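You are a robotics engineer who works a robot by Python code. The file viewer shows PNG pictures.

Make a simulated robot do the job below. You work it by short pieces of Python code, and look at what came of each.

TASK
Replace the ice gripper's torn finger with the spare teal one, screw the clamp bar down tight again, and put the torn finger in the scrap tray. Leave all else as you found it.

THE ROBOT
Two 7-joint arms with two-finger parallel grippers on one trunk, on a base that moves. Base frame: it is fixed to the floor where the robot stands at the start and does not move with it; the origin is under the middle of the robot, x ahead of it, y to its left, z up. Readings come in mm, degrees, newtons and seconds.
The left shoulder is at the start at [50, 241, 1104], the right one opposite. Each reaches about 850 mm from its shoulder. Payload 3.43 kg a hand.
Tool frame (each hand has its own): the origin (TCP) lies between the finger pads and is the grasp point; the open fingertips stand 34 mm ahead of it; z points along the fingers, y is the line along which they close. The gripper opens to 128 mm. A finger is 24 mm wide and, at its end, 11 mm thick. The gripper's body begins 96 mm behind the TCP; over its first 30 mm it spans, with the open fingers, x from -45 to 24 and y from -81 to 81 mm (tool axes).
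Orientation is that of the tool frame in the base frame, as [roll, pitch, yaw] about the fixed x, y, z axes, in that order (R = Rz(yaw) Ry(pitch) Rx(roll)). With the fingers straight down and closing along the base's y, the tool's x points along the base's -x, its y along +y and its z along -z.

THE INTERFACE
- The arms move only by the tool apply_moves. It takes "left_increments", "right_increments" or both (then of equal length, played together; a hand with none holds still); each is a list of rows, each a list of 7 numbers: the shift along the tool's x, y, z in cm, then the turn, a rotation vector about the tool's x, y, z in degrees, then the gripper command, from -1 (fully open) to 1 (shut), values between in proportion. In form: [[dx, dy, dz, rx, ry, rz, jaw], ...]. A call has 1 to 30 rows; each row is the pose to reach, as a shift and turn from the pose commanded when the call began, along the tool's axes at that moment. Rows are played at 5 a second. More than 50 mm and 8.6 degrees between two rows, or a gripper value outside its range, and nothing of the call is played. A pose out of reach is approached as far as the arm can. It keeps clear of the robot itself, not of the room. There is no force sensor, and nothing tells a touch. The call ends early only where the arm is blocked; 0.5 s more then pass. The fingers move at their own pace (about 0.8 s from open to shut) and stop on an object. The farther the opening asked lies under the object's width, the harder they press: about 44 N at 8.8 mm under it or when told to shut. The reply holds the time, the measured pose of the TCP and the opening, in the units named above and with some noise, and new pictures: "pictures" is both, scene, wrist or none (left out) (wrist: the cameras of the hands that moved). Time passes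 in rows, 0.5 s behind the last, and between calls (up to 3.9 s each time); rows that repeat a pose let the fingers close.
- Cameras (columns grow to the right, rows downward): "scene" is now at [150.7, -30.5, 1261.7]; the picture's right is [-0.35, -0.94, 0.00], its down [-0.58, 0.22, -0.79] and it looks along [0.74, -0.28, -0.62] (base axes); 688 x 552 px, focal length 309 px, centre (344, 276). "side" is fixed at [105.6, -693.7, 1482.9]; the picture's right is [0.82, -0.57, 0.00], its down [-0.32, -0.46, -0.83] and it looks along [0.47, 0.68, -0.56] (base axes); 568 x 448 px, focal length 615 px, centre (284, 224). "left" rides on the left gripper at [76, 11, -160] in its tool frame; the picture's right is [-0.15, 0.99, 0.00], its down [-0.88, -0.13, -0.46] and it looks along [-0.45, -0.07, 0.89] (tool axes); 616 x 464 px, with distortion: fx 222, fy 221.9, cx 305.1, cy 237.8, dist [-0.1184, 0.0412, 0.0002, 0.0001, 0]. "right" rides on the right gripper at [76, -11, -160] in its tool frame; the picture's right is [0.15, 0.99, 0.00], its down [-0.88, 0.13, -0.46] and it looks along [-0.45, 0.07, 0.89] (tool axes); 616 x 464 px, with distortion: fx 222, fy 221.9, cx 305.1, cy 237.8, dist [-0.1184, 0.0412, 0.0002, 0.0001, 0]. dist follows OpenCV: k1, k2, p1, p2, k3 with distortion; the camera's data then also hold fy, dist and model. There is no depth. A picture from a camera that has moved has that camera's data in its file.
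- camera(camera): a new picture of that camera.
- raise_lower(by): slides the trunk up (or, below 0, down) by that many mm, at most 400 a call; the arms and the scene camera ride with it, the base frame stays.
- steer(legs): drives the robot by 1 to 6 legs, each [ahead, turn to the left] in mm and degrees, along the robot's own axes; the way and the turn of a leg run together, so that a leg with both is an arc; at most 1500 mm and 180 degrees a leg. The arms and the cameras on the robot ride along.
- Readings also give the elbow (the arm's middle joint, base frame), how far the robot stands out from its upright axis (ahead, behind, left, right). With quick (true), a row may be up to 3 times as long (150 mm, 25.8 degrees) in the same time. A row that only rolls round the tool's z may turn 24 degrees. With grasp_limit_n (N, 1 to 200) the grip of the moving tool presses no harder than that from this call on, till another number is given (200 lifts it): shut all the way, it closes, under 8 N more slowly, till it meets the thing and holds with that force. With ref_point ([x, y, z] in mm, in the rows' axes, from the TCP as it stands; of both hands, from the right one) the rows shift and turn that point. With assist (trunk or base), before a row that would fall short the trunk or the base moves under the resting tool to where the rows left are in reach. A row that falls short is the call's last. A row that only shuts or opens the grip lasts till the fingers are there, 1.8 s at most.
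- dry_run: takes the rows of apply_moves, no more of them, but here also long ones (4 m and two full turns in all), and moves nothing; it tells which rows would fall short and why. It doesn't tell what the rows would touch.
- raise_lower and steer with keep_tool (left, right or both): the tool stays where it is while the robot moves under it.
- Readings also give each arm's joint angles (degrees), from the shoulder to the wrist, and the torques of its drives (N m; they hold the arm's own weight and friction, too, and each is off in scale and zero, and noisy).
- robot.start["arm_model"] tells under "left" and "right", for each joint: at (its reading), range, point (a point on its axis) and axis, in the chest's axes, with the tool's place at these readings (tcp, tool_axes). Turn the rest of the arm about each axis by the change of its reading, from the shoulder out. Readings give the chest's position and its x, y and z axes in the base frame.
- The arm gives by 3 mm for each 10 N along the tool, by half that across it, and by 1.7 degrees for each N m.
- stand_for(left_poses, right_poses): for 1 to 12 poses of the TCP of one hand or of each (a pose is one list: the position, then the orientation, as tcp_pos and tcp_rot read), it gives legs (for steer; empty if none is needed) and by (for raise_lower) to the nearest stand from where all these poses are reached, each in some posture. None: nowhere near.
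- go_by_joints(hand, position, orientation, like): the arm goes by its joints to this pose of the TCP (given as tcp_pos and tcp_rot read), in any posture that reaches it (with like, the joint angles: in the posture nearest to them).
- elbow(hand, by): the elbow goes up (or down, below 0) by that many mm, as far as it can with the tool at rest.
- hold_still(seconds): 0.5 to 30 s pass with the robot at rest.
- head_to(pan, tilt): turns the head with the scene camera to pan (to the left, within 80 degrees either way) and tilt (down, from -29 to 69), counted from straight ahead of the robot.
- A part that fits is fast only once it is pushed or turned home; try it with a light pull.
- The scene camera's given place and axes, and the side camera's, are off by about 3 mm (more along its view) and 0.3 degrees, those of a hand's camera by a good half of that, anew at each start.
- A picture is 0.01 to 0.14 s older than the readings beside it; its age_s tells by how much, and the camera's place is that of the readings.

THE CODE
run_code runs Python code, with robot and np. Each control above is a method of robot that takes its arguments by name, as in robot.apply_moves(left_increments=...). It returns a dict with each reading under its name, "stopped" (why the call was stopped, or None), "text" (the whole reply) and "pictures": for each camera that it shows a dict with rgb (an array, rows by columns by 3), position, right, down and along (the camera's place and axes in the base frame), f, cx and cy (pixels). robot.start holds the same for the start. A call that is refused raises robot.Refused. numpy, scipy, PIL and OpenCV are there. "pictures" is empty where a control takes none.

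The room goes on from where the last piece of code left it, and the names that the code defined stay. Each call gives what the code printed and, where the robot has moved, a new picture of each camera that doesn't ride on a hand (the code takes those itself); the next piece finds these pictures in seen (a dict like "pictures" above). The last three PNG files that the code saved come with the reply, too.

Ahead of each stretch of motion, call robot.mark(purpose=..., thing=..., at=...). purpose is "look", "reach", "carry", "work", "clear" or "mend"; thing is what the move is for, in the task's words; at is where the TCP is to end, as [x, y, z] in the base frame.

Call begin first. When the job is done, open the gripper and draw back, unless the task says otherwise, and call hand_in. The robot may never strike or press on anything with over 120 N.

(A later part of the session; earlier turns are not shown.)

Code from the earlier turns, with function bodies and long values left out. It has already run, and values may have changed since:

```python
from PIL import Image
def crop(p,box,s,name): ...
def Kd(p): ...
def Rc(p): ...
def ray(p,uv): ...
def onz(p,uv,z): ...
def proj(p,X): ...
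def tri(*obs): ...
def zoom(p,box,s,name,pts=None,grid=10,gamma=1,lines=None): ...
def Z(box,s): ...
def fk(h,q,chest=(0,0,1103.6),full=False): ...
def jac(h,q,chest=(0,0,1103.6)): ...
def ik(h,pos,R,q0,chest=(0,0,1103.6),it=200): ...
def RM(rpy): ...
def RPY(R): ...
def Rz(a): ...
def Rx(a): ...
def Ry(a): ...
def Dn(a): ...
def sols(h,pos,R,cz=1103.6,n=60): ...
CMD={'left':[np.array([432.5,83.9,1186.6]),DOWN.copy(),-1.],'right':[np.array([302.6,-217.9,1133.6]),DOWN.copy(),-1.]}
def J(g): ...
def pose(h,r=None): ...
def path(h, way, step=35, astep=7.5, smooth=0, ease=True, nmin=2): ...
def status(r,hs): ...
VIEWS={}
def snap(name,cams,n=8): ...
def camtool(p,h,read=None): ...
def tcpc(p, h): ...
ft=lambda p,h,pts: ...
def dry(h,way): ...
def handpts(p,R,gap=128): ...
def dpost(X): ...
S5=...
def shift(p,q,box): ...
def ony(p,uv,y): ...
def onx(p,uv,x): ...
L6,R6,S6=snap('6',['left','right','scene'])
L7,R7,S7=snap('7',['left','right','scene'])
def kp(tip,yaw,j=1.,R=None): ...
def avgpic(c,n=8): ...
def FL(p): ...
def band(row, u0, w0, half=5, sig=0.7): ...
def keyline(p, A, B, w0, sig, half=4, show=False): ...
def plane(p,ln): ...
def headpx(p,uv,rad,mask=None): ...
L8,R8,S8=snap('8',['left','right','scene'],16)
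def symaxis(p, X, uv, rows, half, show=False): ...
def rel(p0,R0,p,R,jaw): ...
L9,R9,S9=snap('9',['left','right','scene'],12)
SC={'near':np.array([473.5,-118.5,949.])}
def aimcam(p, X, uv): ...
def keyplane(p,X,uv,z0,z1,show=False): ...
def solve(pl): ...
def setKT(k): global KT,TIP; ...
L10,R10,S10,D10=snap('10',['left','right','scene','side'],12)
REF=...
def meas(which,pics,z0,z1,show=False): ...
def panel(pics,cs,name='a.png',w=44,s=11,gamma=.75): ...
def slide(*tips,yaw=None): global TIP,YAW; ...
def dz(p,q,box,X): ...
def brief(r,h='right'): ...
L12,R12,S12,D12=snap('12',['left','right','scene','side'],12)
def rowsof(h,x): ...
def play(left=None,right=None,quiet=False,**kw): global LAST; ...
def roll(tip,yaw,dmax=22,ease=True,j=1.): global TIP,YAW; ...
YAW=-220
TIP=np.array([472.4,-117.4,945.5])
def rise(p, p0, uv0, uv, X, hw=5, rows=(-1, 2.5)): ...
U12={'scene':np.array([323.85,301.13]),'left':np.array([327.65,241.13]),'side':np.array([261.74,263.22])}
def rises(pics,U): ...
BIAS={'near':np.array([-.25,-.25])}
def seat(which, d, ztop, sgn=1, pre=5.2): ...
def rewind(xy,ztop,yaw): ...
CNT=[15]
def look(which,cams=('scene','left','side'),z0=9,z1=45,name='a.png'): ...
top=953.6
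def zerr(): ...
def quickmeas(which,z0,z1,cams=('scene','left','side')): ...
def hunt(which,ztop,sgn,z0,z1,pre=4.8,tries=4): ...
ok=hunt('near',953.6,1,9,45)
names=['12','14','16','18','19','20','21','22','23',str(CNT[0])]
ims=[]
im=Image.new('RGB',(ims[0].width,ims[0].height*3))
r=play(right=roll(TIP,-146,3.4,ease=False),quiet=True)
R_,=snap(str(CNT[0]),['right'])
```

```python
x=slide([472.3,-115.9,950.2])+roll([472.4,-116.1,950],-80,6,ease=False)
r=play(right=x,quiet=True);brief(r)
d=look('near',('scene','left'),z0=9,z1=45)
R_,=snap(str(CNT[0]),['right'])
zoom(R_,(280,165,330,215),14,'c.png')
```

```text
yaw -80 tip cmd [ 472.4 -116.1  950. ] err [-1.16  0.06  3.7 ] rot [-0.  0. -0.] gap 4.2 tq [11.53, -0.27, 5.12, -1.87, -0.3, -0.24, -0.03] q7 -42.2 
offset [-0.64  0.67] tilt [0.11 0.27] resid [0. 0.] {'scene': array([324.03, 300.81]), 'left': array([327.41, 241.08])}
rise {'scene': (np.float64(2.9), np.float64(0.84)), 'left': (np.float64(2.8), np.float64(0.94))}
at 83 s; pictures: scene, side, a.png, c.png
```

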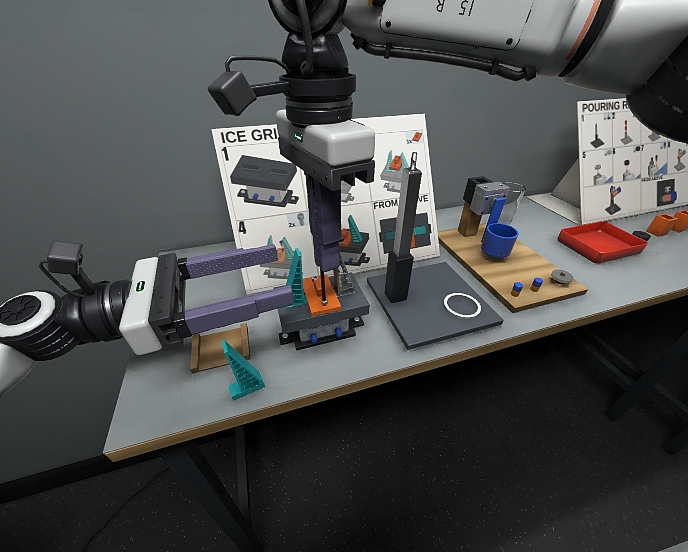

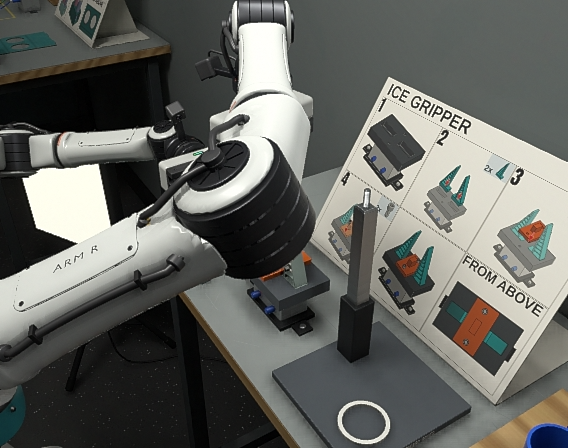

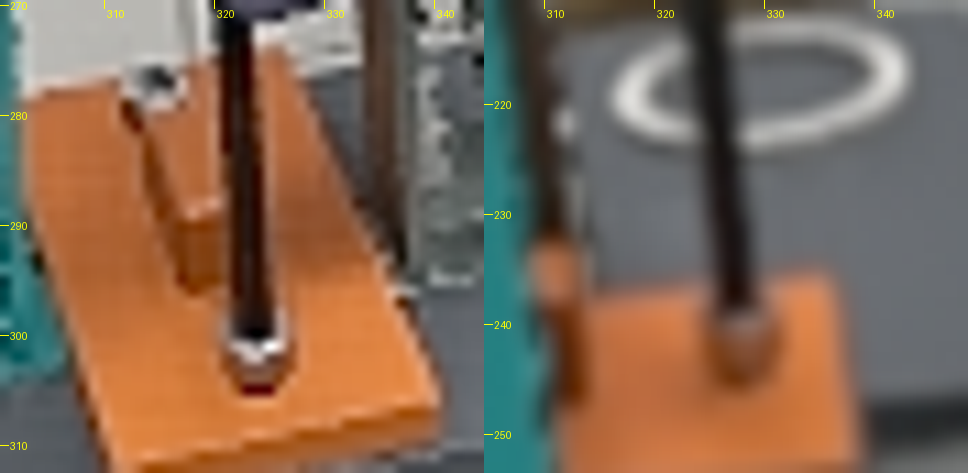

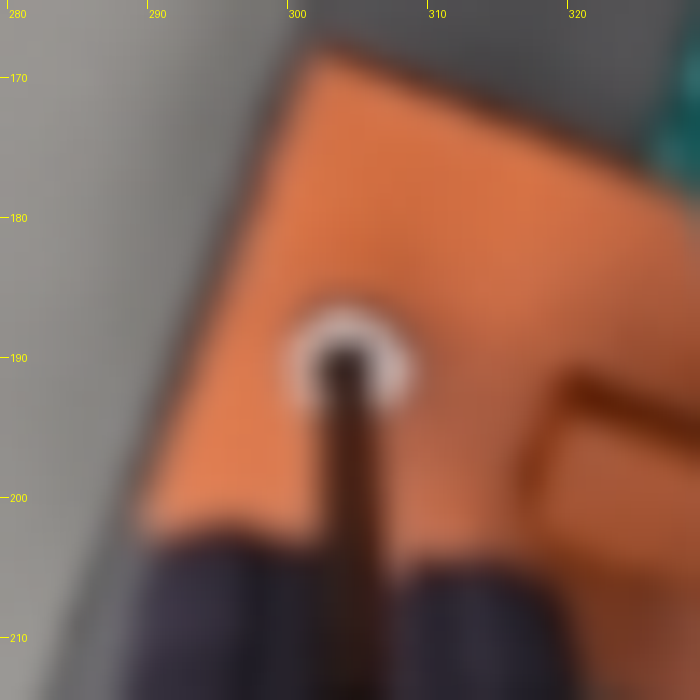

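```python
r=play(right=roll([472.4,-116.6,949.8],40),quiet=True);brief(r)
d=look('near',('scene','left'),z0=10,z1=45)
R_,=snap(str(CNT[0]),['right'])
zoom(R_,(280,165,330,215),14,'c.png')
```

```text
yaw 40 tip cmd [ 472.4 -116.6  949.8] err [-0.92  0.64  4.2 ] rot [-0.22 -0.05  0.  ] gap 4.2 tq [11.16, -1.15, 4.85, -1.26, 0.04, -0.29, -0.03] q7 -158.9 
offset [-0.6   0.38] tilt [-0.78 -0.3 ] resid [0. 0.] {'scene': array([323.74, 301.06]), 'left': array([327.31, 241.31])}
rise {'scene': (np.float64(2.9), np.float64(0.84)), 'left': (np.float64(3.35), np.float64(0.95))}
at 85 s; pictures: scene, side, a.png, c.png
```

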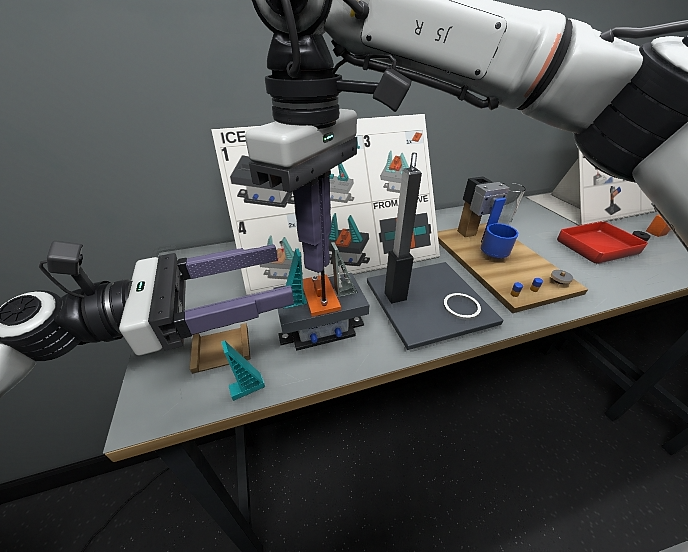

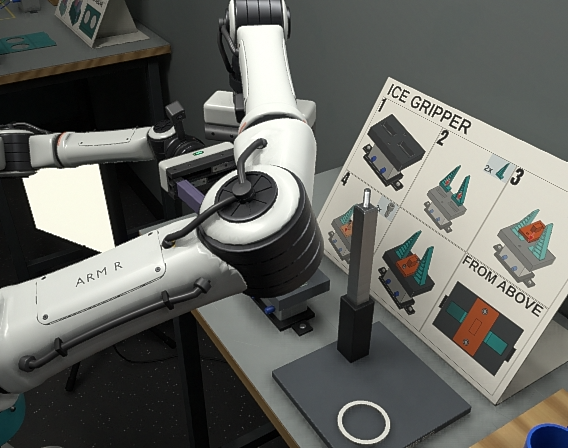

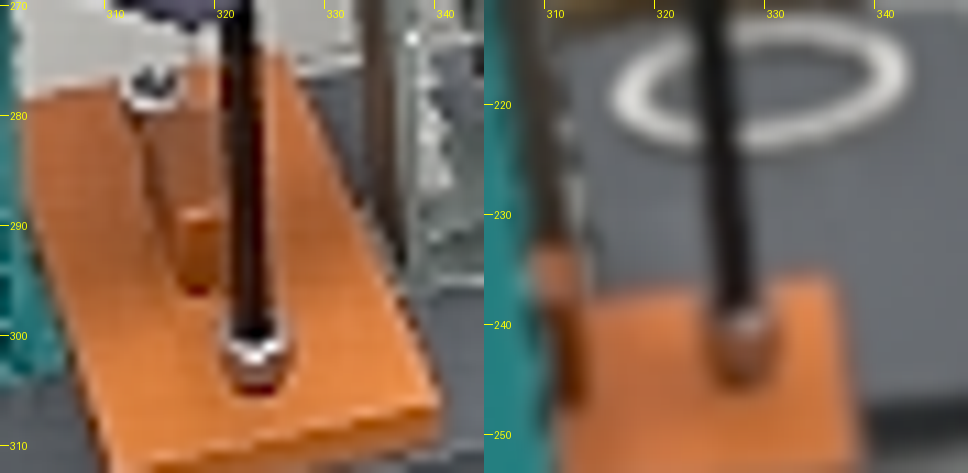

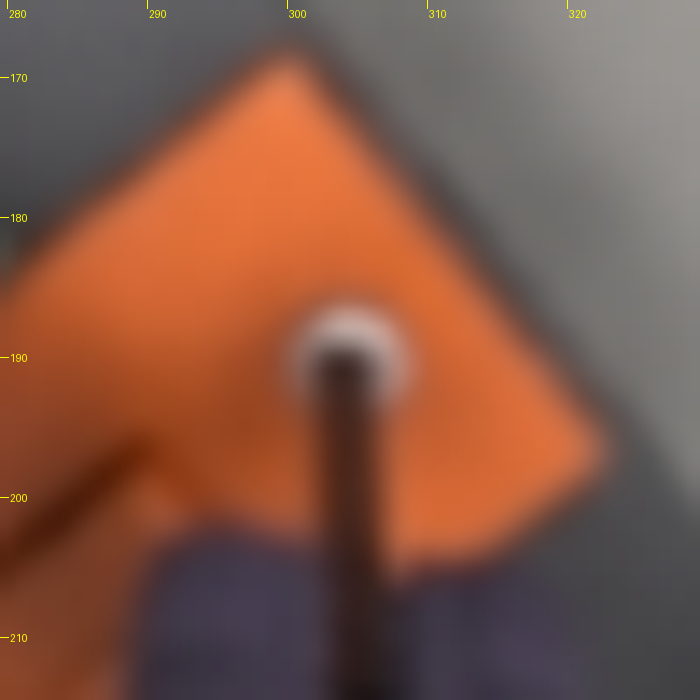

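```python
BIAS['near']=np.array([-.5,.3])
def stroke(which,d,ztop,yaw,xy_end,dz=.9,pre=4.6):
    xy=TIP[:2]-(d-BIAS[which])*.9;z0=TIP[2];sg=np.sign(yaw-YAW)
    x=slide([*xy,z0-.8],[*xy,ztop+.5],[*xy,ztop-2],[*xy,ztop-pre])+roll([*xy,ztop-pre],YAW+sg*21,7,ease=False)
    if len(x)+len(np.arange(0,abs(yaw-YAW),13.8))+2>30:
        x+=roll([*xy_end,ztop-pre],YAW+sg*42,14,ease=False)
        r=play(right=x,quiet=True);brief(r);x=[]
    x+=roll([*xy_end,ztop-pre+dz],yaw)
    r=play(right=x,quiet=True);brief(r)
robot.mark(purpose='work',thing='near screw of the clamp bar',at=kp([472.4,-116.7,950.4],40)[0].tolist())
top=954.0
rewind([472.5,-116.8],top,-286)
d=look('near',z0=11,z1=50)
stroke('near',d,top,40,[472.4,-116.7])
d=look('near',('scene','left'),12,45,'b.png')
```

```text
yaw -286 tip cmd [ 472.5 -116.8  957. ] err [1.43 0.63 1.2 ] rot [ 0.12  0.07 -0.1 ] gap 4.2 tq [12.42, 0.49, 4.03, -4.74, -0.05, 0.02, -0.03] q7 150.3 
offset [0.69 0.39] tilt [-0.6  -0.43] resid [ 0.08 -0.14 -0.15] {'scene': array([323.75, 301.14]), 'left': array([327.71, 240.91]), 'side': array([261.78, 263.21])}
rise {'scene': (np.float64(2.95), np.float64(0.82)), 'left': (np.float64(3.65), np.float64(0.85)), 'side': (np.float64(3.45), np.float64(0.94))}
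yaw -223 tip cmd [ 472.4 -116.7  949.4] err [-0.52  0.11  5.8 ] rot [ 0.15 -0.28 -0.2 ] gap 4.2 tq [9.01, -0.61, 3.88, -2.48, 0.18, -0.23, -0.04] q7 95.6 
yaw 40 tip cmd [ 472.4 -116.7  950.3] err [-0.7  -0.18  3.5 ] rot [-0.23 -0.19  0.  ] gap 4.2 tq [11.14, -0.2, 3.75, -0.7, 0.01, -0.22, 0.04] q7 -158.8 
offset [-0.38  0.36] tilt [-0.8   0.02] resid [-0.  0.] {'scene': array([323.71, 301.24]), 'left': array([327.2 , 241.32])}
rise {'scene': (np.float64(4.3), np.float64(0.93)), 'left': (np.float64(4.15), np.float64(0.82))}
at 98 s; pictures: scene, side, a.png, b.png
```

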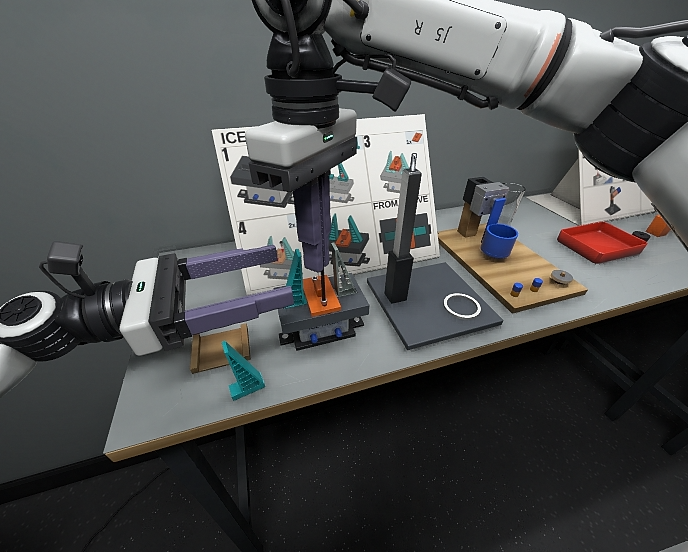

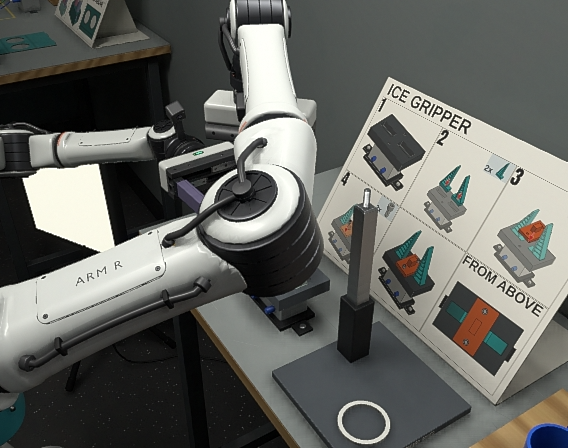

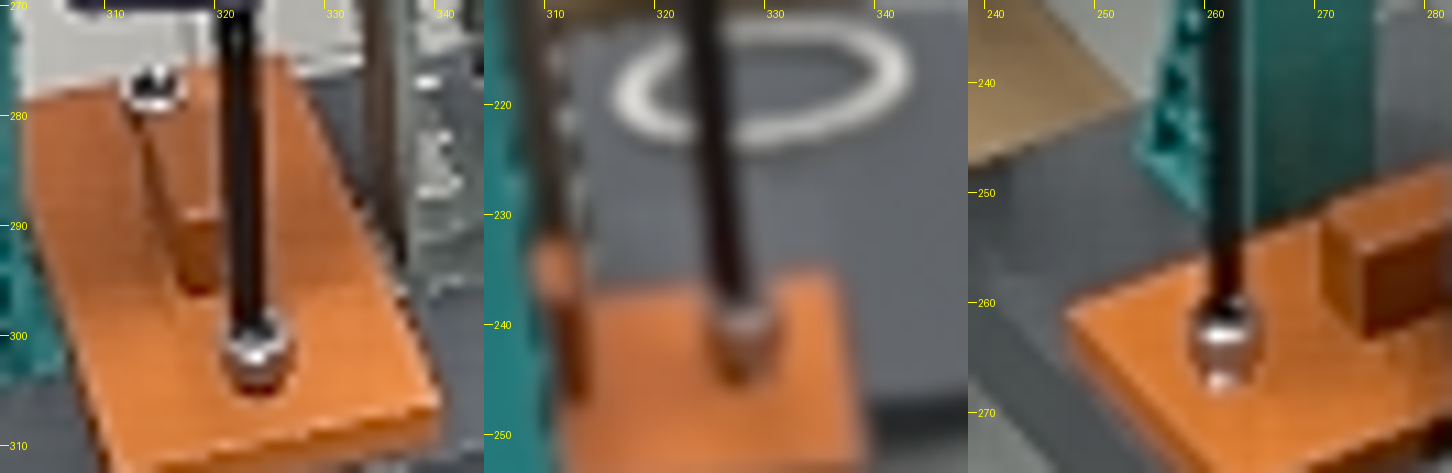

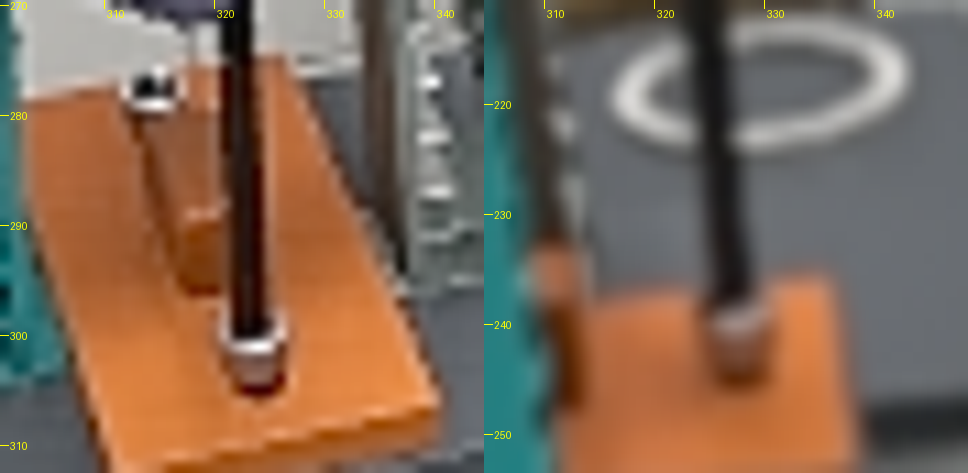

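```python
robot.mark(purpose='work',thing='near screw of the clamp bar',at=kp([472.4,-116.7,951.3],40)[0].tolist())
top=955.0
rewind([472.3,-116.8],top,-272)
d=look('near',z0=12,z1=52)
stroke('near',d,top,40,[472.4,-116.7])
d=look('near',('scene','left'),13,46,'b.png')
```

```text
yaw -272 tip cmd [ 472.3 -116.8  958. ] err [-0.08 -0.27  0.7 ] rot [ 0.1 -0.   0. ] gap 4.2 tq [12.31, -0.1, 4.48, -4.27, -0.09, 0.06, -0.05] q7 139.4 
offset [-0.53 -0.16] tilt [-0.37 -0.03] resid [ 0.12 -0.23 -0.23] {'scene': array([323.92, 300.83]), 'left': array([327.57, 241.19]), 'side': array([261.76, 263.19])}
rise {'scene': (np.float64(3.7), np.float64(0.91)), 'left': (np.float64(3.55), np.float64(0.57)), 'side': (np.float64(4.45), np.float64(0.84))}
yaw -209 tip cmd [ 472.4 -116.7  950.4] err [-1.72 -0.28  4.6 ] rot [ 0.12 -0.41  0.  ] gap 4.2 tq [9.84, -0.42, 3.18, -1.76, -0.06, 0.12, 0.02] q7 83.5 
yaw 40 tip cmd [ 472.4 -116.7  951.3] err [-0.63 -0.27  3.9 ] rot [-0.08 -0.06 -0.1 ] gap 4.2 tq [11.45, -0.91, 4.76, -1.39, -0.17, -0.24, -0.05] q7 -158.6 
offset [-0.5   0.41] tilt [-0.66 -0.06] resid [-0. -0.] {'scene': array([323.58, 300.29]), 'left': array([327.24, 241.3 ])}
rise {'scene': (np.float64(4.25), np.float64(0.95)), 'left': (np.float64(4.15), np.float64(0.77))}
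at 111 s; pictures: scene, side, a.png, b.png
```

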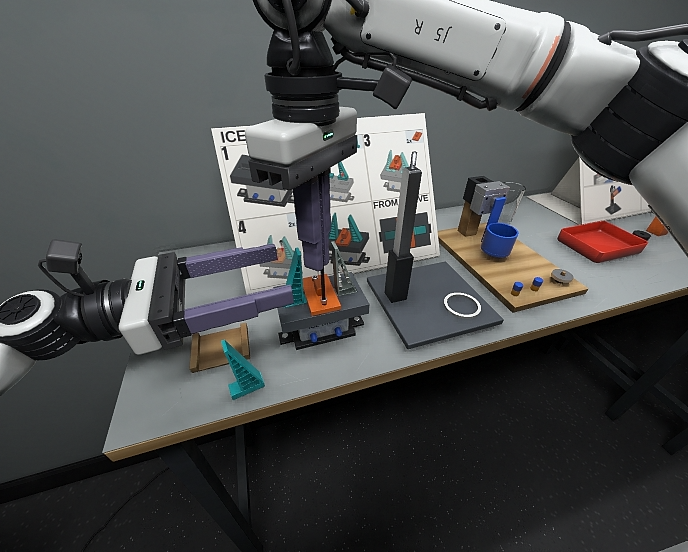

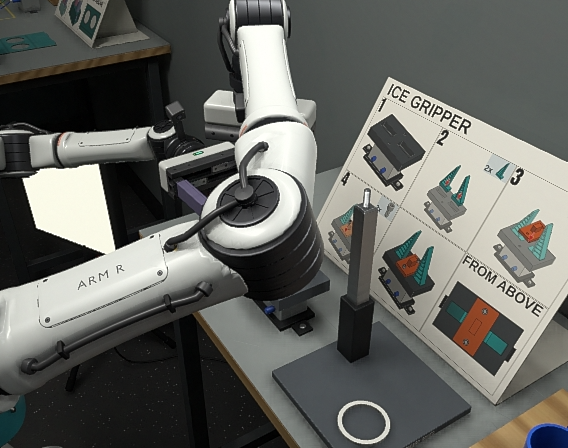

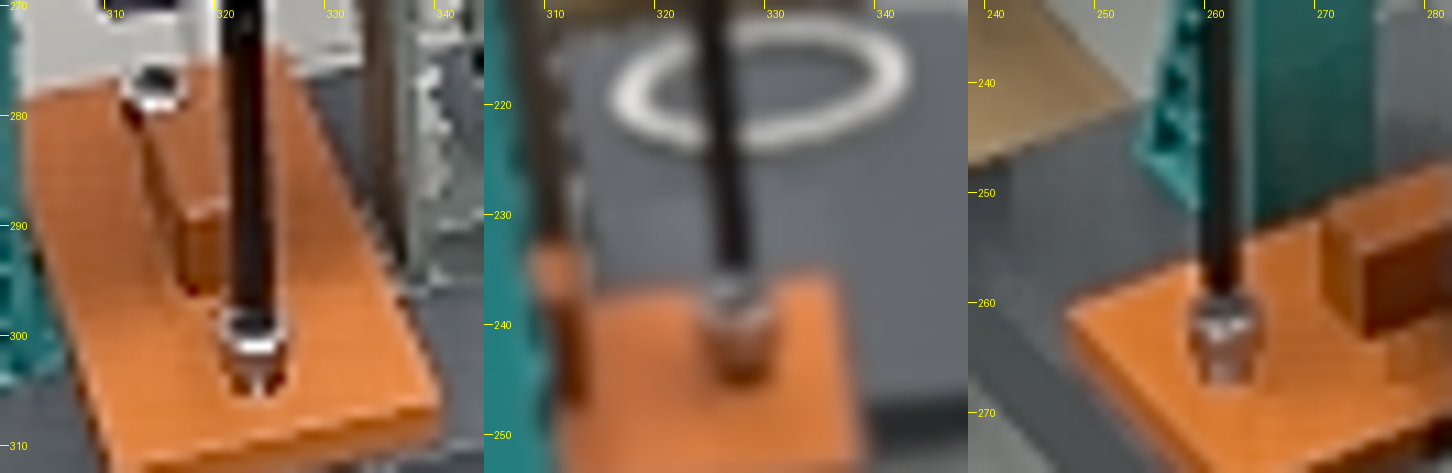

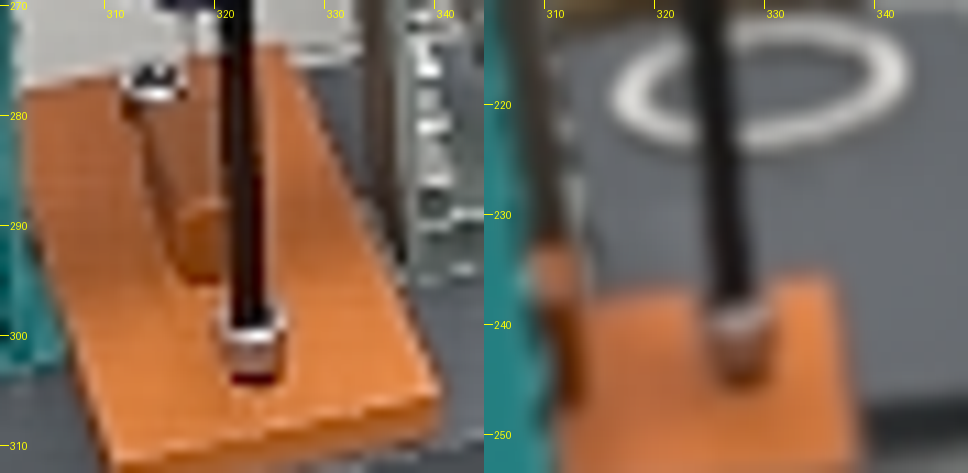

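```python
for p in (R7,R6):
    A=onz(p,headpx(p,(254.5,231),5)[0],949);B=onz(p,headpx(p,(251,264),4)[0],949);print(A,B,B-A)
Xf=SC['near']+[57,-3.4,0]
for p in (S8,S9,S5,VIEWS['16sc']): print(symaxis(p,Xf,(314.3,276.5),(-1.5,1.5),4),shift(S8,p,(305,305,345,322))[0])
print(symaxis(L9,Xf,(282,245),(0,5),5),symaxis(L8,Xf,(282,245),(0,5),5),symaxis(L10,Xf,(282,245),(0,5),5),shift(L9,L8,(314,247,345,265)),shift(L9,L10,(314,247,345,265)))
qs=aimcam(S8,SC['near'],(323.71,300.5));ql=aimcam(L9,SC['near'],(327.6,241))
print(tri((qs,(314.3,276.5)),(ql,(282,245))))
zoom(S9,(302,264,326,288),30,'a.png',grid=2)
zoom(L9,(268,232,296,260),25,'b.png',grid=2)
```

```text
[ 470.64 -117.02  949.  ] [ 530.33 -120.41  949.  ] [59.7  -3.39  0.  ]
[ 470.49 -117.88  949.  ] [ 529.63 -115.34  949.  ] [59.14  2.54  0.  ]
[314.6 276.5] [0. 0.]
[314.3 276.5] [0.33 0.28]
[314.57 276.5 ] [0.01 0.81]
[314.61 276.5 ] [0.14 0.49]
[281.77 245.  ] [281.53 245.  ] [282.11 245.  ] (array([-0.53,  0.06]), 0.997) (array([0.11, 0.02]), 0.998)
(array([ 531.38, -121.01,  950.11]), [0.09, 0.09])
at 111 s; pictures: a.png, b.png
```

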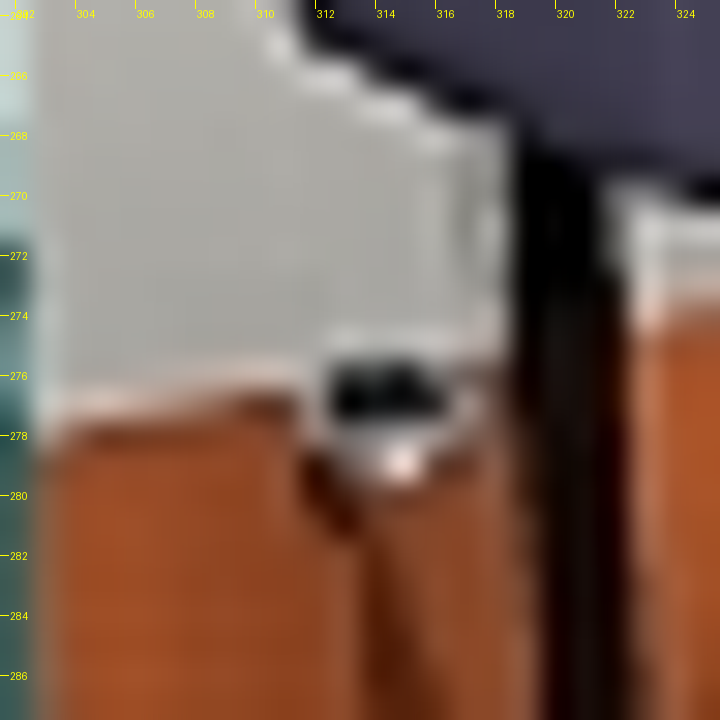

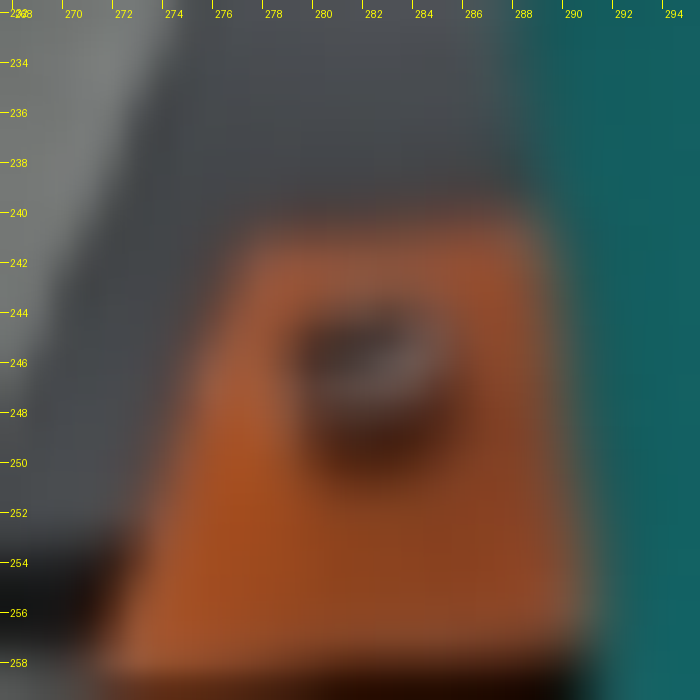

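```python
SC['far']=SC['near']+[58,-3.0,0]
REF['far']={'scene':(S8,np.array([314.45,276.6]),(305,306,345,322)),'left':(L9,np.array([281.95,245.]),(266,251,345,266))}
BIAS['far']=np.array([0.,0.])
def rises(pics,U,which=None):
    which=which or WHICH
    B={'near':({'scene':S12,'left':L12,'side':D12},U12),'far':({'scene':S8,'left':L9},{'scene':REF['far']['scene'][1],'left':REF['far']['left'][1]})}[which]
    print('rise',{p['cam']:rise(p,B[0][p['cam']],B[1][p['cam']],U[p['cam']],SC[which],rows=(-1,3.5)) for p in pics if p['cam'] in U})
WHICH='far'
robot.mark(purpose='carry',thing='hex key',at=kp([530.4,-119.8,954],-286)[0].tolist())
x=slide([*TIP[:2],957],[*TIP[:2],968])
for t,y in (([478,-117,975],32),([493,-117.8,976],24),([510,-118.7,976],16),([524,-119.5,975],8),([530.4,-119.8,970],0)):
    x+=[kp(t,y)];TIP=np.array(t,float);YAW=y
x+=roll([530.4,-119.8,963],-70,8.4,ease=False)
r=play(right=x,quiet=True);brief(r)
r=play(right=roll([530.4,-119.8,954],-286),quiet=True);brief(r);print(r['right_joint angles'])
d=look('far',('scene','left'),8,48)
R_,=snap(str(CNT[0]),['right'])
zoom(R_,(280,165,330,215),14,'c.png')
```

```text
yaw -70 tip cmd [ 530.4 -119.8  963. ] err [0.5  1.87 1.5 ] rot [-0.01  0.32 -0.3 ] gap 4.2 tq [14.81, -0.52, 5.79, -1.98, 0.11, 0.13, 0.0] q7 -62.5 
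yaw -286 tip cmd [ 530.4 -119.8  954. ] err [-0.08 -1.29  1.2 ] rot [-0.  -0.  -0.2] gap 4.2 tq [14.88, 0.13, 4.4, -4.09, 0.01, 0.05, 0.01] q7 147.9 
[128.0, 14.3, -122.1, 67.6, -48.6, 87.6, 147.9]
offset [-0.52 -0.32] tilt [-0.47 -0.68] resid [0. 0.] {'scene': array([314.61, 277.03]), 'left': array([282.1 , 245.15])}
rise {'scene': (np.float64(-0.6), np.float64(0.75)), 'left': (np.float64(-0.15), np.float64(0.83))}
at 118 s; pictures: scene, side, a.png, c.png
```

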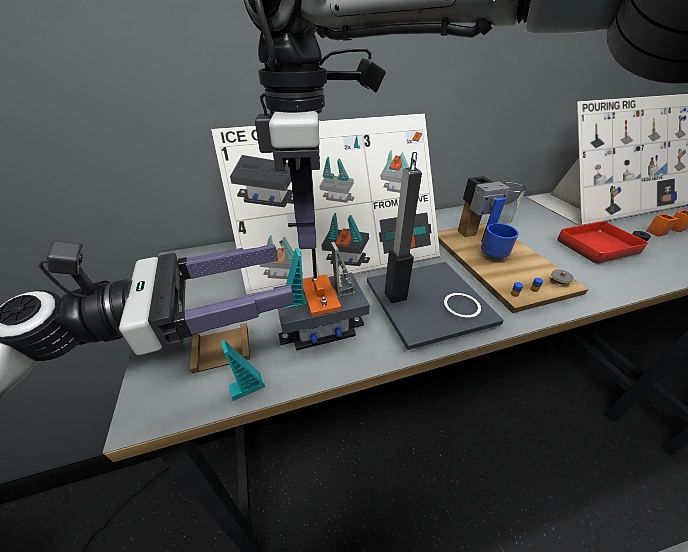

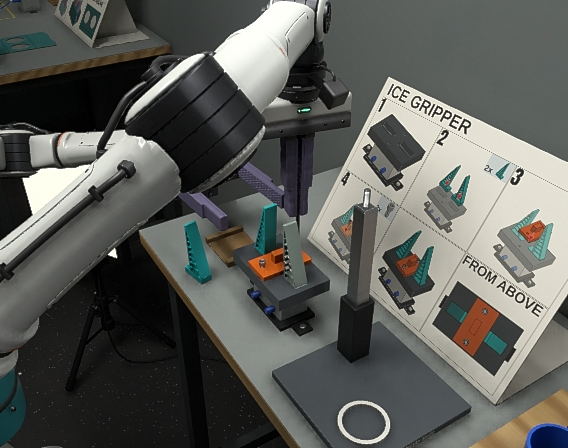

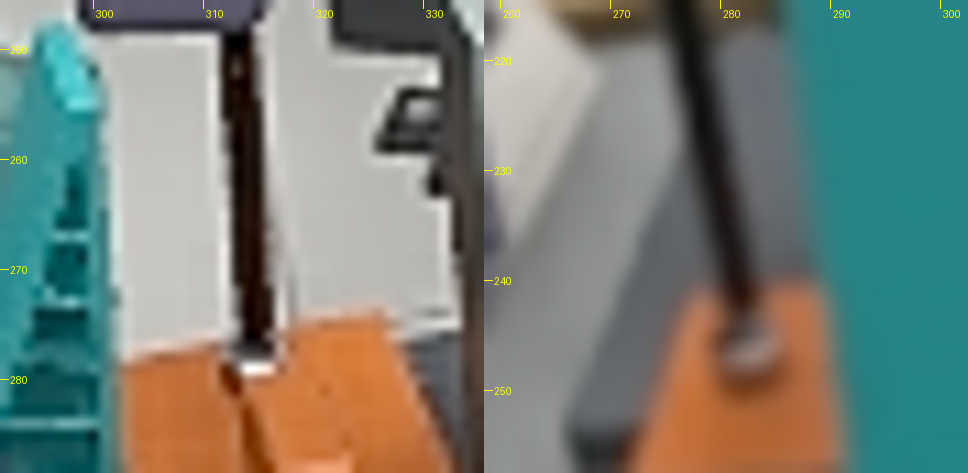

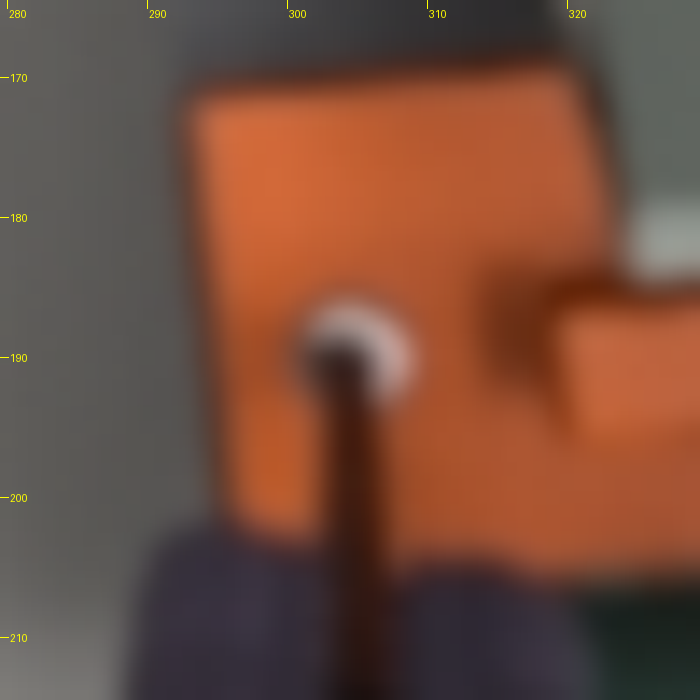

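```python
BIAS['far']=np.array([-.35,-.1])
robot.mark(purpose='work',thing='far screw of the clamp bar',at=kp([530.5,-119.7,947.2],36)[0].tolist())
top=951.0
ok=seat('far',d,top,pre=4.8);print(ok)
if ok:
    r=play(right=roll([530.5,-119.8,top+.8-4.5],36),quiet=True);brief(r)
d=look('far',('scene','left'),8,42)
R_,=snap(str(CNT[0]),['right'])
zoom(R_,(280,165,330,215),14,'c.png')
```

```text
yaw -276 tip cmd [ 530.57 -119.58  946.2 ] err [ 0.28 -0.02  4.4 ] rot [-0.37 -0.66  0.  ] gap 4.2 tq [10.35, -0.27, 3.38, -2.55, 0.24, -0.04, -0.05] q7 139.2 
yaw -255 tip cmd [ 530.57 -119.58  946.2 ] err [ 0.25 -0.2   4.  ] rot [ 0.05 -0.19  0.  ] gap 4.2 tq [10.35, -0.72, 3.86, -1.82, 0.53, -0.18, -0.06] q7 119.6 
yaw -234 tip cmd [ 530.57 -119.58  946.2 ] err [-0.85  1.25  1.5 ] rot [-0.27 -0.32 -0.2 ] gap 4.2 tq [13.03, 0.33, 4.88, -3.03, 0.33, 0.01, -0.05] q7 100.5 
True
yaw 36 tip cmd [ 530.5 -119.8  947.3] err [0.18 0.35 1.5 ] rot [-0.04  0.22  0.2 ] gap 4.2 tq [15.0, 0.29, 5.81, -0.82, 0.0, -0.13, 0.04] q7 -166.5 
offset [0.1  0.28] tilt [-0.85 -0.63] resid [0. 0.] {'scene': array([314.53, 277.29]), 'left': array([282.05, 244.84])}
rise {'scene': (np.float64(-0.25), np.float64(0.71)), 'left': (np.float64(-0.25), np.float64(0.69))}
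at 126 s; pictures: scene, side, a.png, c.png
```

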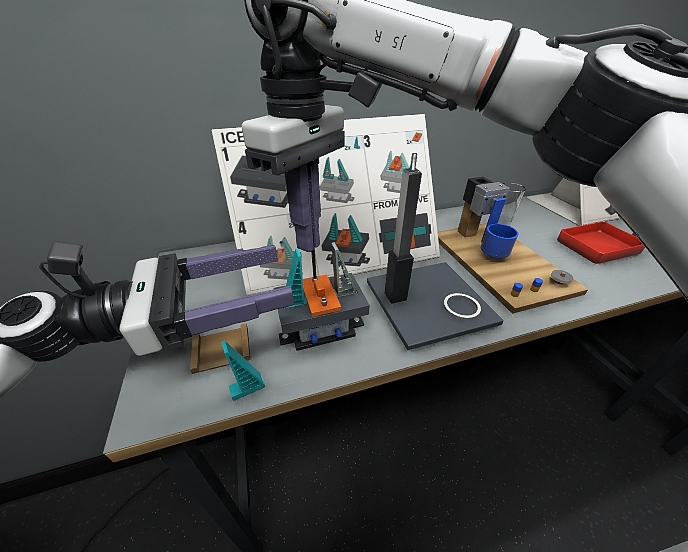

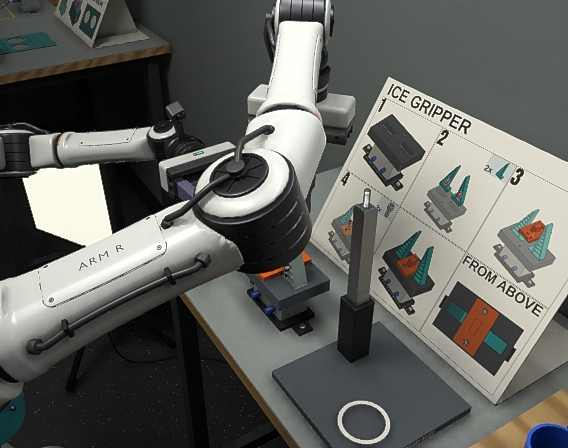

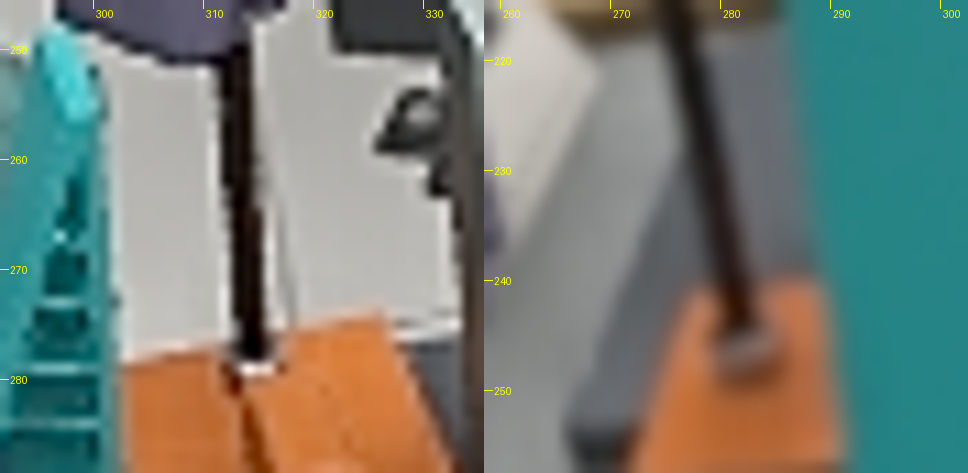

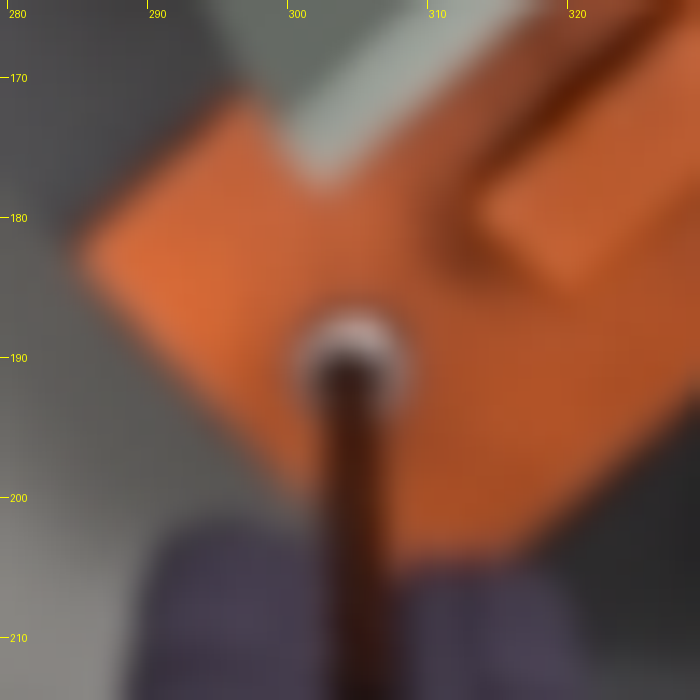

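```python
FREF=({'scene':VIEWS[str(CNT[0])+'sc'],'left':VIEWS[str(CNT[0])+'le']},{'scene':np.array([314.53,277.29]),'left':np.array([282.05,244.84])})
def rises(pics,U,which=None):
    which=which or WHICH
    B={'near':({'scene':S12,'left':L12,'side':D12},U12),'far':FREF}[which]
    print('rise',{p['cam']:np.array(rise(p,B[0][p['cam']],B[1][p['cam']],U[p['cam']],SC[which],rows=(-1,3.5)))+[.75*(which=='far'),0] for p in pics if p['cam'] in U})
BIAS['far']=np.array([-.1,.1])
for top,nm in ((951.2,'a.png'),(952.0,'b.png')):
    robot.mark(purpose='work',thing='far screw of the clamp bar',at=kp([530.5,-119.8,top-3.7],36)[0].tolist())
    rewind([530.6,-119.7],top,-270)
    d=look('far',('scene','left'),10,48,None)
    stroke('far',d,top,36,[530.5,-119.8])
    d=look('far',('scene','left'),10,42,nm)
```

```text
yaw -270 tip cmd [ 530.6 -119.7  954.2] err [0.76 0.4  1.7 ] rot [ 0.3 -0.  -0.2] gap 4.2 tq [14.99, 0.85, 4.69, -3.42, -0.02, -0.02, -0.05] q7 133.1 
offset [0.18 1.7 ] tilt [-0.44 -1.52] resid [0. 0.] {'scene': array([314.87, 276.83]), 'left': array([282.11, 244.93])}
rise {'scene': array([0.8 , 0.78]), 'left': array([0.95, 0.66])}
yaw 36 tip cmd [ 530.5 -119.8  947.5] err [-0.34  0.1   2.8 ] rot [-0.06  0.08  0.1 ] gap 4.2 tq [14.48, 0.11, 5.13, -0.59, 0.09, -0.02, -0.06] q7 -166.4 
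offset [-0.01  0.3 ] tilt [-0.79 -0.5 ] resid [ 0. -0.] {'scene': array([314.62, 278.09]), 'left': array([281.95, 245.  ])}
rise {'scene': array([2.4 , 0.85]), 'left': array([1.5 , 0.95])}
yaw -270 tip cmd [ 530.6 -119.7  955. ] err [-1.77 -0.9   1.3 ] rot [-0.  -0.  -0.1] gap 4.2 tq [14.8, 0.84, 4.79, -3.55, -0.03, 0.03, -0.04] q7 133.3 
offset [-1.49  0.65] tilt [-0.61 -0.8 ] resid [0. 0.] {'scene': array([314.88, 276.71]), 'left': array([282.08, 244.94])}
rise {'scene': array([1.75, 0.87]), 'left': array([1.65, 0.9 ])}
yaw 36 tip cmd [ 530.5 -119.8  948.3] err [-0.27  0.5   2.1 ] rot [-0.06  0.08  0.2 ] gap 4.2 tq [12.96, -0.6, 4.47, -1.19, -0.09, -0.23, -0.04] q7 -166.7 
offset [ 0.05 -0.09] tilt [-0.75 -0.94] resid [-0.  0.] {'scene': array([314.06, 276.29]), 'left': array([281.78, 245.17])}
rise {'scene': array([2.8 , 0.85]), 'left': array([2.8 , 0.84])}
at 149 s; pictures: scene, side, a.png, b.png
```

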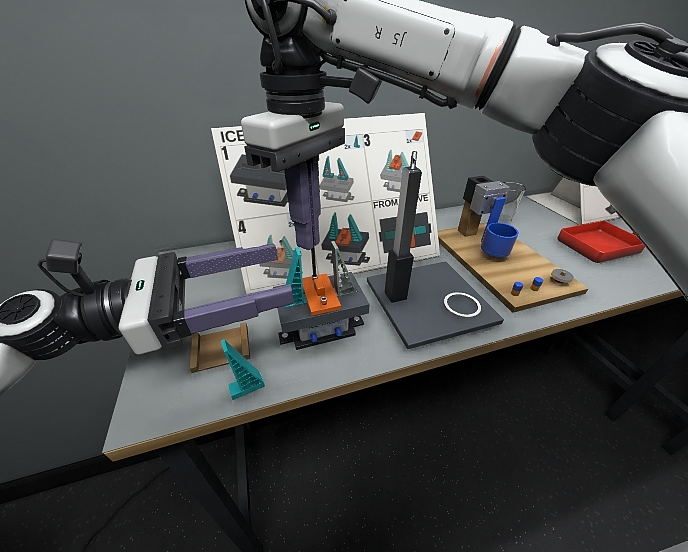

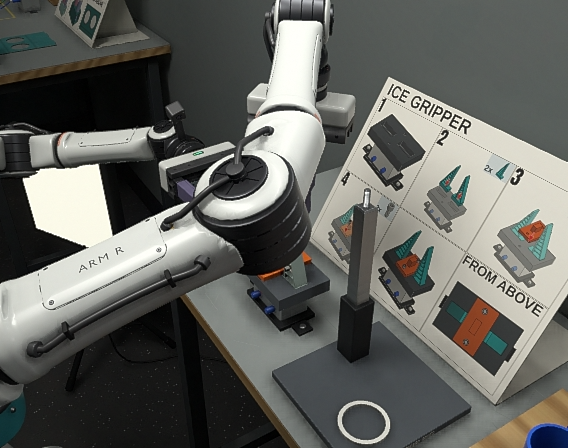

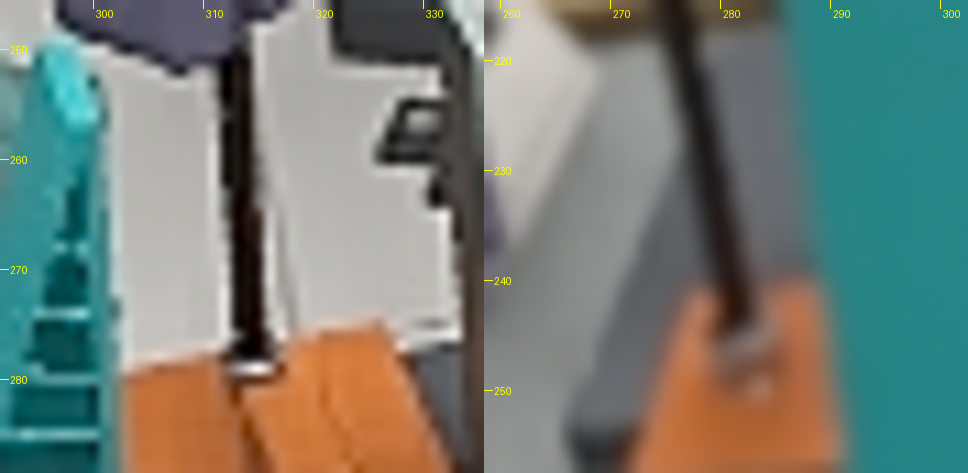

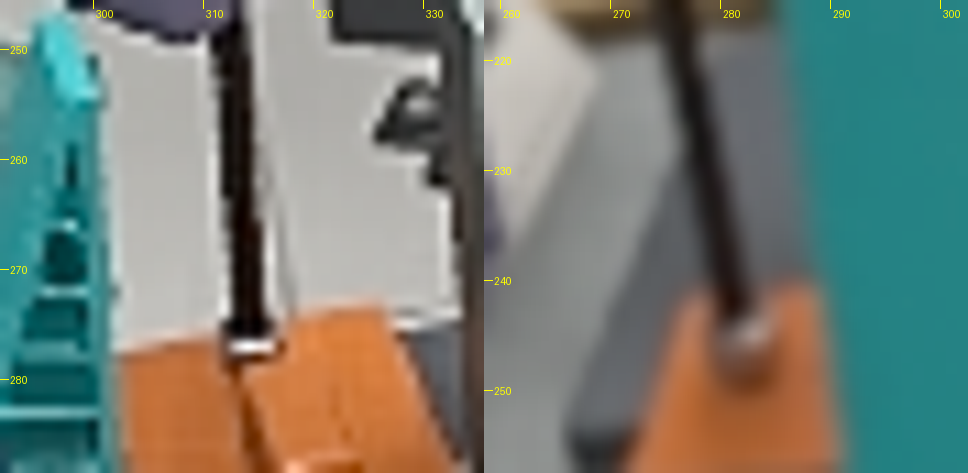

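```python
for top,nm,y0 in ((952.9,'a.png',-270),(953.8,'b.png',-290)):
    robot.mark(purpose='work',thing='far screw of the clamp bar',at=kp([530.5,-119.8,top-3.7],36)[0].tolist())
    rewind([530.8,-120.2],top,y0)
    d=look('far',('scene','left'),12,50,None)
    stroke('far',d,top,36,[530.5,-119.8])
    d=look('far',('scene','left'),12,44,nm)
```

```text
yaw -270 tip cmd [ 530.8 -120.2  955.9] err [ 0.22  1.45 -0.7 ] rot [ 0.1  0.1 -0.1] gap 4.2 tq [15.05, 0.05, 4.67, -3.44, -0.08, 0.01, -0.04] q7 132.6 
offset [1.06 0.87] tilt [-0.64 -0.9 ] resid [0. 0.] {'scene': array([314.85, 276.71]), 'left': array([282.05, 245.04])}
rise {'scene': array([2.65, 0.76]), 'left': array([2.85, 0.84])}
yaw 36 tip cmd [ 530.5 -119.8  949.2] err [-0.08 -0.05  2.9 ] rot [-0.18  0.24  0.1 ] gap 4.2 tq [13.73, -0.87, 5.1, -0.83, 0.2, 0.1, -0.02] q7 -166.5 
offset [-0.07  0.24] tilt [-0.55 -0.6 ] resid [-0.  0.] {'scene': array([314.45, 276.49]), 'left': array([282.  , 244.99])}
rise {'scene': array([3.3 , 0.82]), 'left': array([3.35, 0.91])}
yaw -290 tip cmd [ 530.8 -120.2  956.8] err [-0.73  0.16  1.1 ] rot [ 0.06 -0.13 -0.1 ] gap 4.2 tq [14.97, 1.0, 4.44, -3.64, -0.11, 0.01, -0.05] q7 151.5 
offset [-0.36  0.13] tilt [-0.78 -0.53] resid [-0.  0.] {'scene': array([314.77, 276.66]), 'left': array([282.11, 244.93])}
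rise {'scene': array([3.65, 0.72]), 'left': array([3.05, 0.81])}
yaw -227 tip cmd [ 530.5 -119.8  949.2] err [-0.99  0.63  4.9 ] rot [ 0.13 -0.29 -0.1 ] gap 4.2 tq [11.0, -0.33, 3.47, -1.58, -0.05, -0.08, -0.03] q7 93.1 
yaw 36 tip cmd [ 530.5 -119.8  950.1] err [-0.4   1.22  4.7 ] rot [-0.14  0.02 -0.2 ] gap 4.2 tq [11.7, -0.97, 3.54, -0.42, 0.16, 0.08, 0.0] q7 -166.4 
offset [-0.28  1.39] tilt [-0.65 -1.26] resid [-0.  0.] {'scene': array([314.74, 277.02]), 'left': array([281.78, 245.14])}
rise {'scene': array([4.25, 0.71]), 'left': array([3.95, 0.9 ])}
at 174 s; pictures: scene, side, a.png, b.png
```

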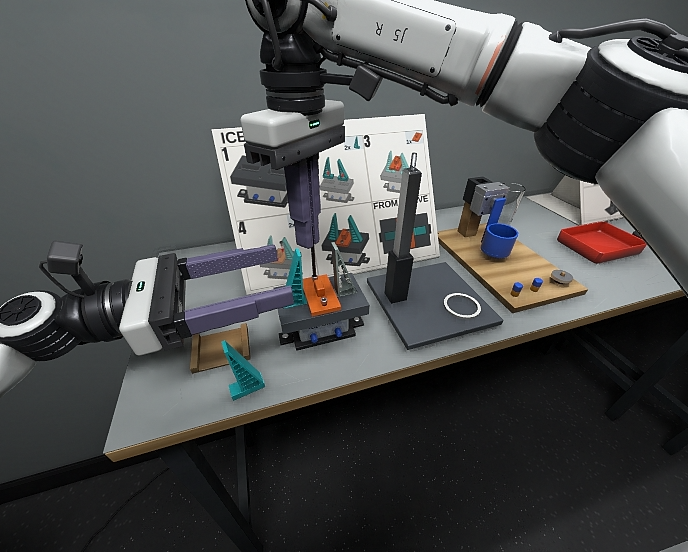

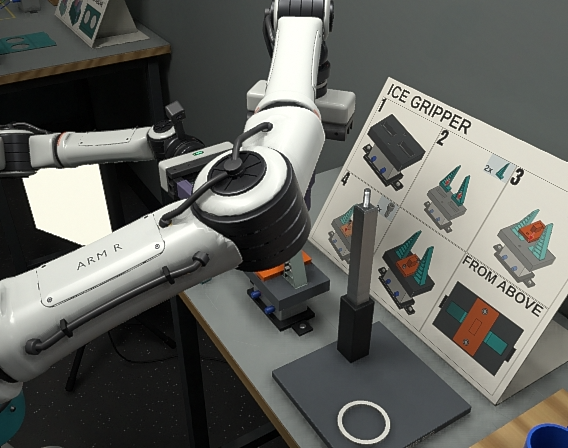

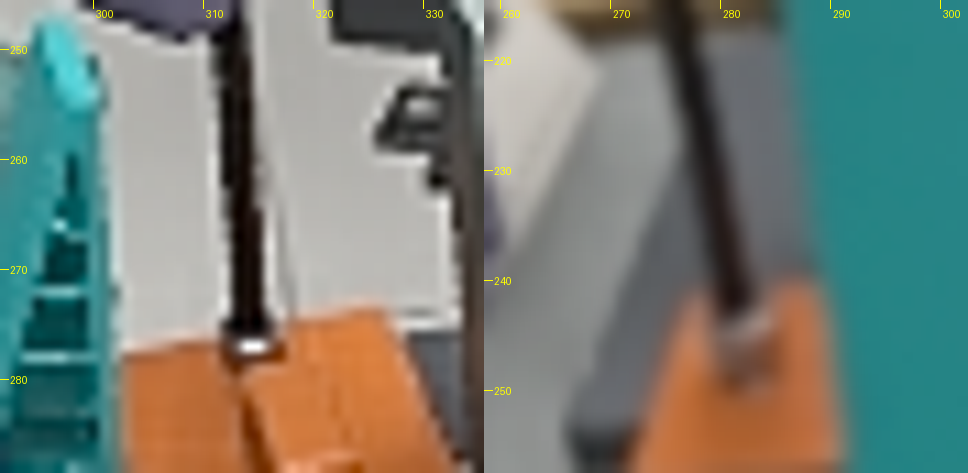

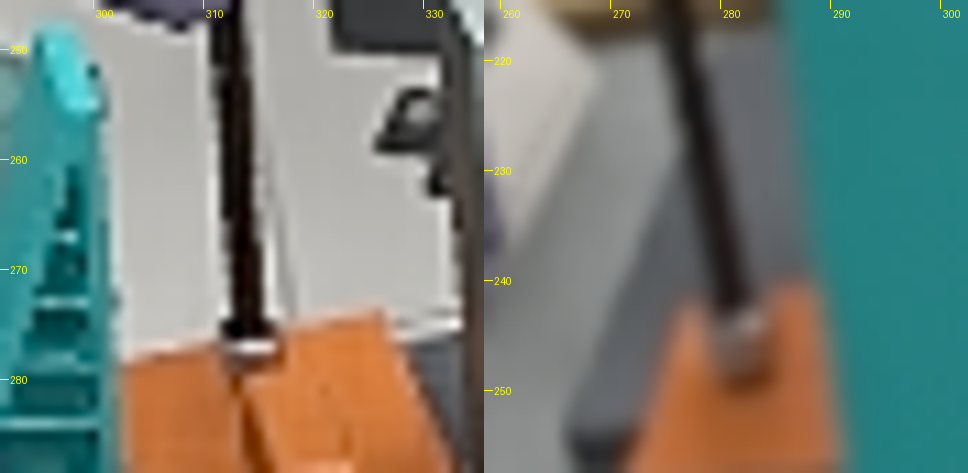

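```python
top=954.3
robot.mark(purpose='work',thing='far screw of the clamp bar',at=kp([530.5,-119.8,top-4.3],36)[0].tolist())
rewind([530.6,-120.0],top,-160)
d=look('far',('scene','left'),12,50,'a.png')
stroke('far',d,top,36,[530.5,-120.1],dz=.3)
d=look('far',('scene','left'),12,44,'b.png')
```

```text
yaw -160 tip cmd [ 530.6 -120.   957.3] err [-0.53 -0.48  0.1 ] rot [-0.15 -0.16  0.1 ] gap 4.2 tq [14.46, -0.39, 5.63, -2.86, -0.02, 0.1, -0.05] q7 27.7 
offset [0.38 0.25] tilt [ 0.31 -0.31] resid [-0. -0.] {'scene': array([314.77, 276.99]), 'left': array([282.14, 244.9 ])}
rise {'scene': array([4.4 , 0.67]), 'left': array([4.05, 0.82])}
yaw 36 tip cmd [ 530.5 -120.1  950. ] err [-0.38 -0.19  4.2 ] rot [-0.1 -0.2 -0. ] gap 4.2 tq [11.32, -0.59, 3.73, -0.98, -0.1, 0.14, -0.04] q7 -166.3 
offset [0.18 0.42] tilt [-0.99 -1.08] resid [0. 0.] {'scene': array([314.15, 277.43]), 'left': array([281.81, 245.24])}
rise {'scene': array([5.1 , 0.71]), 'left': array([4.1 , 0.88])}
at 182 s; pictures: scene, side, a.png, b.png
```

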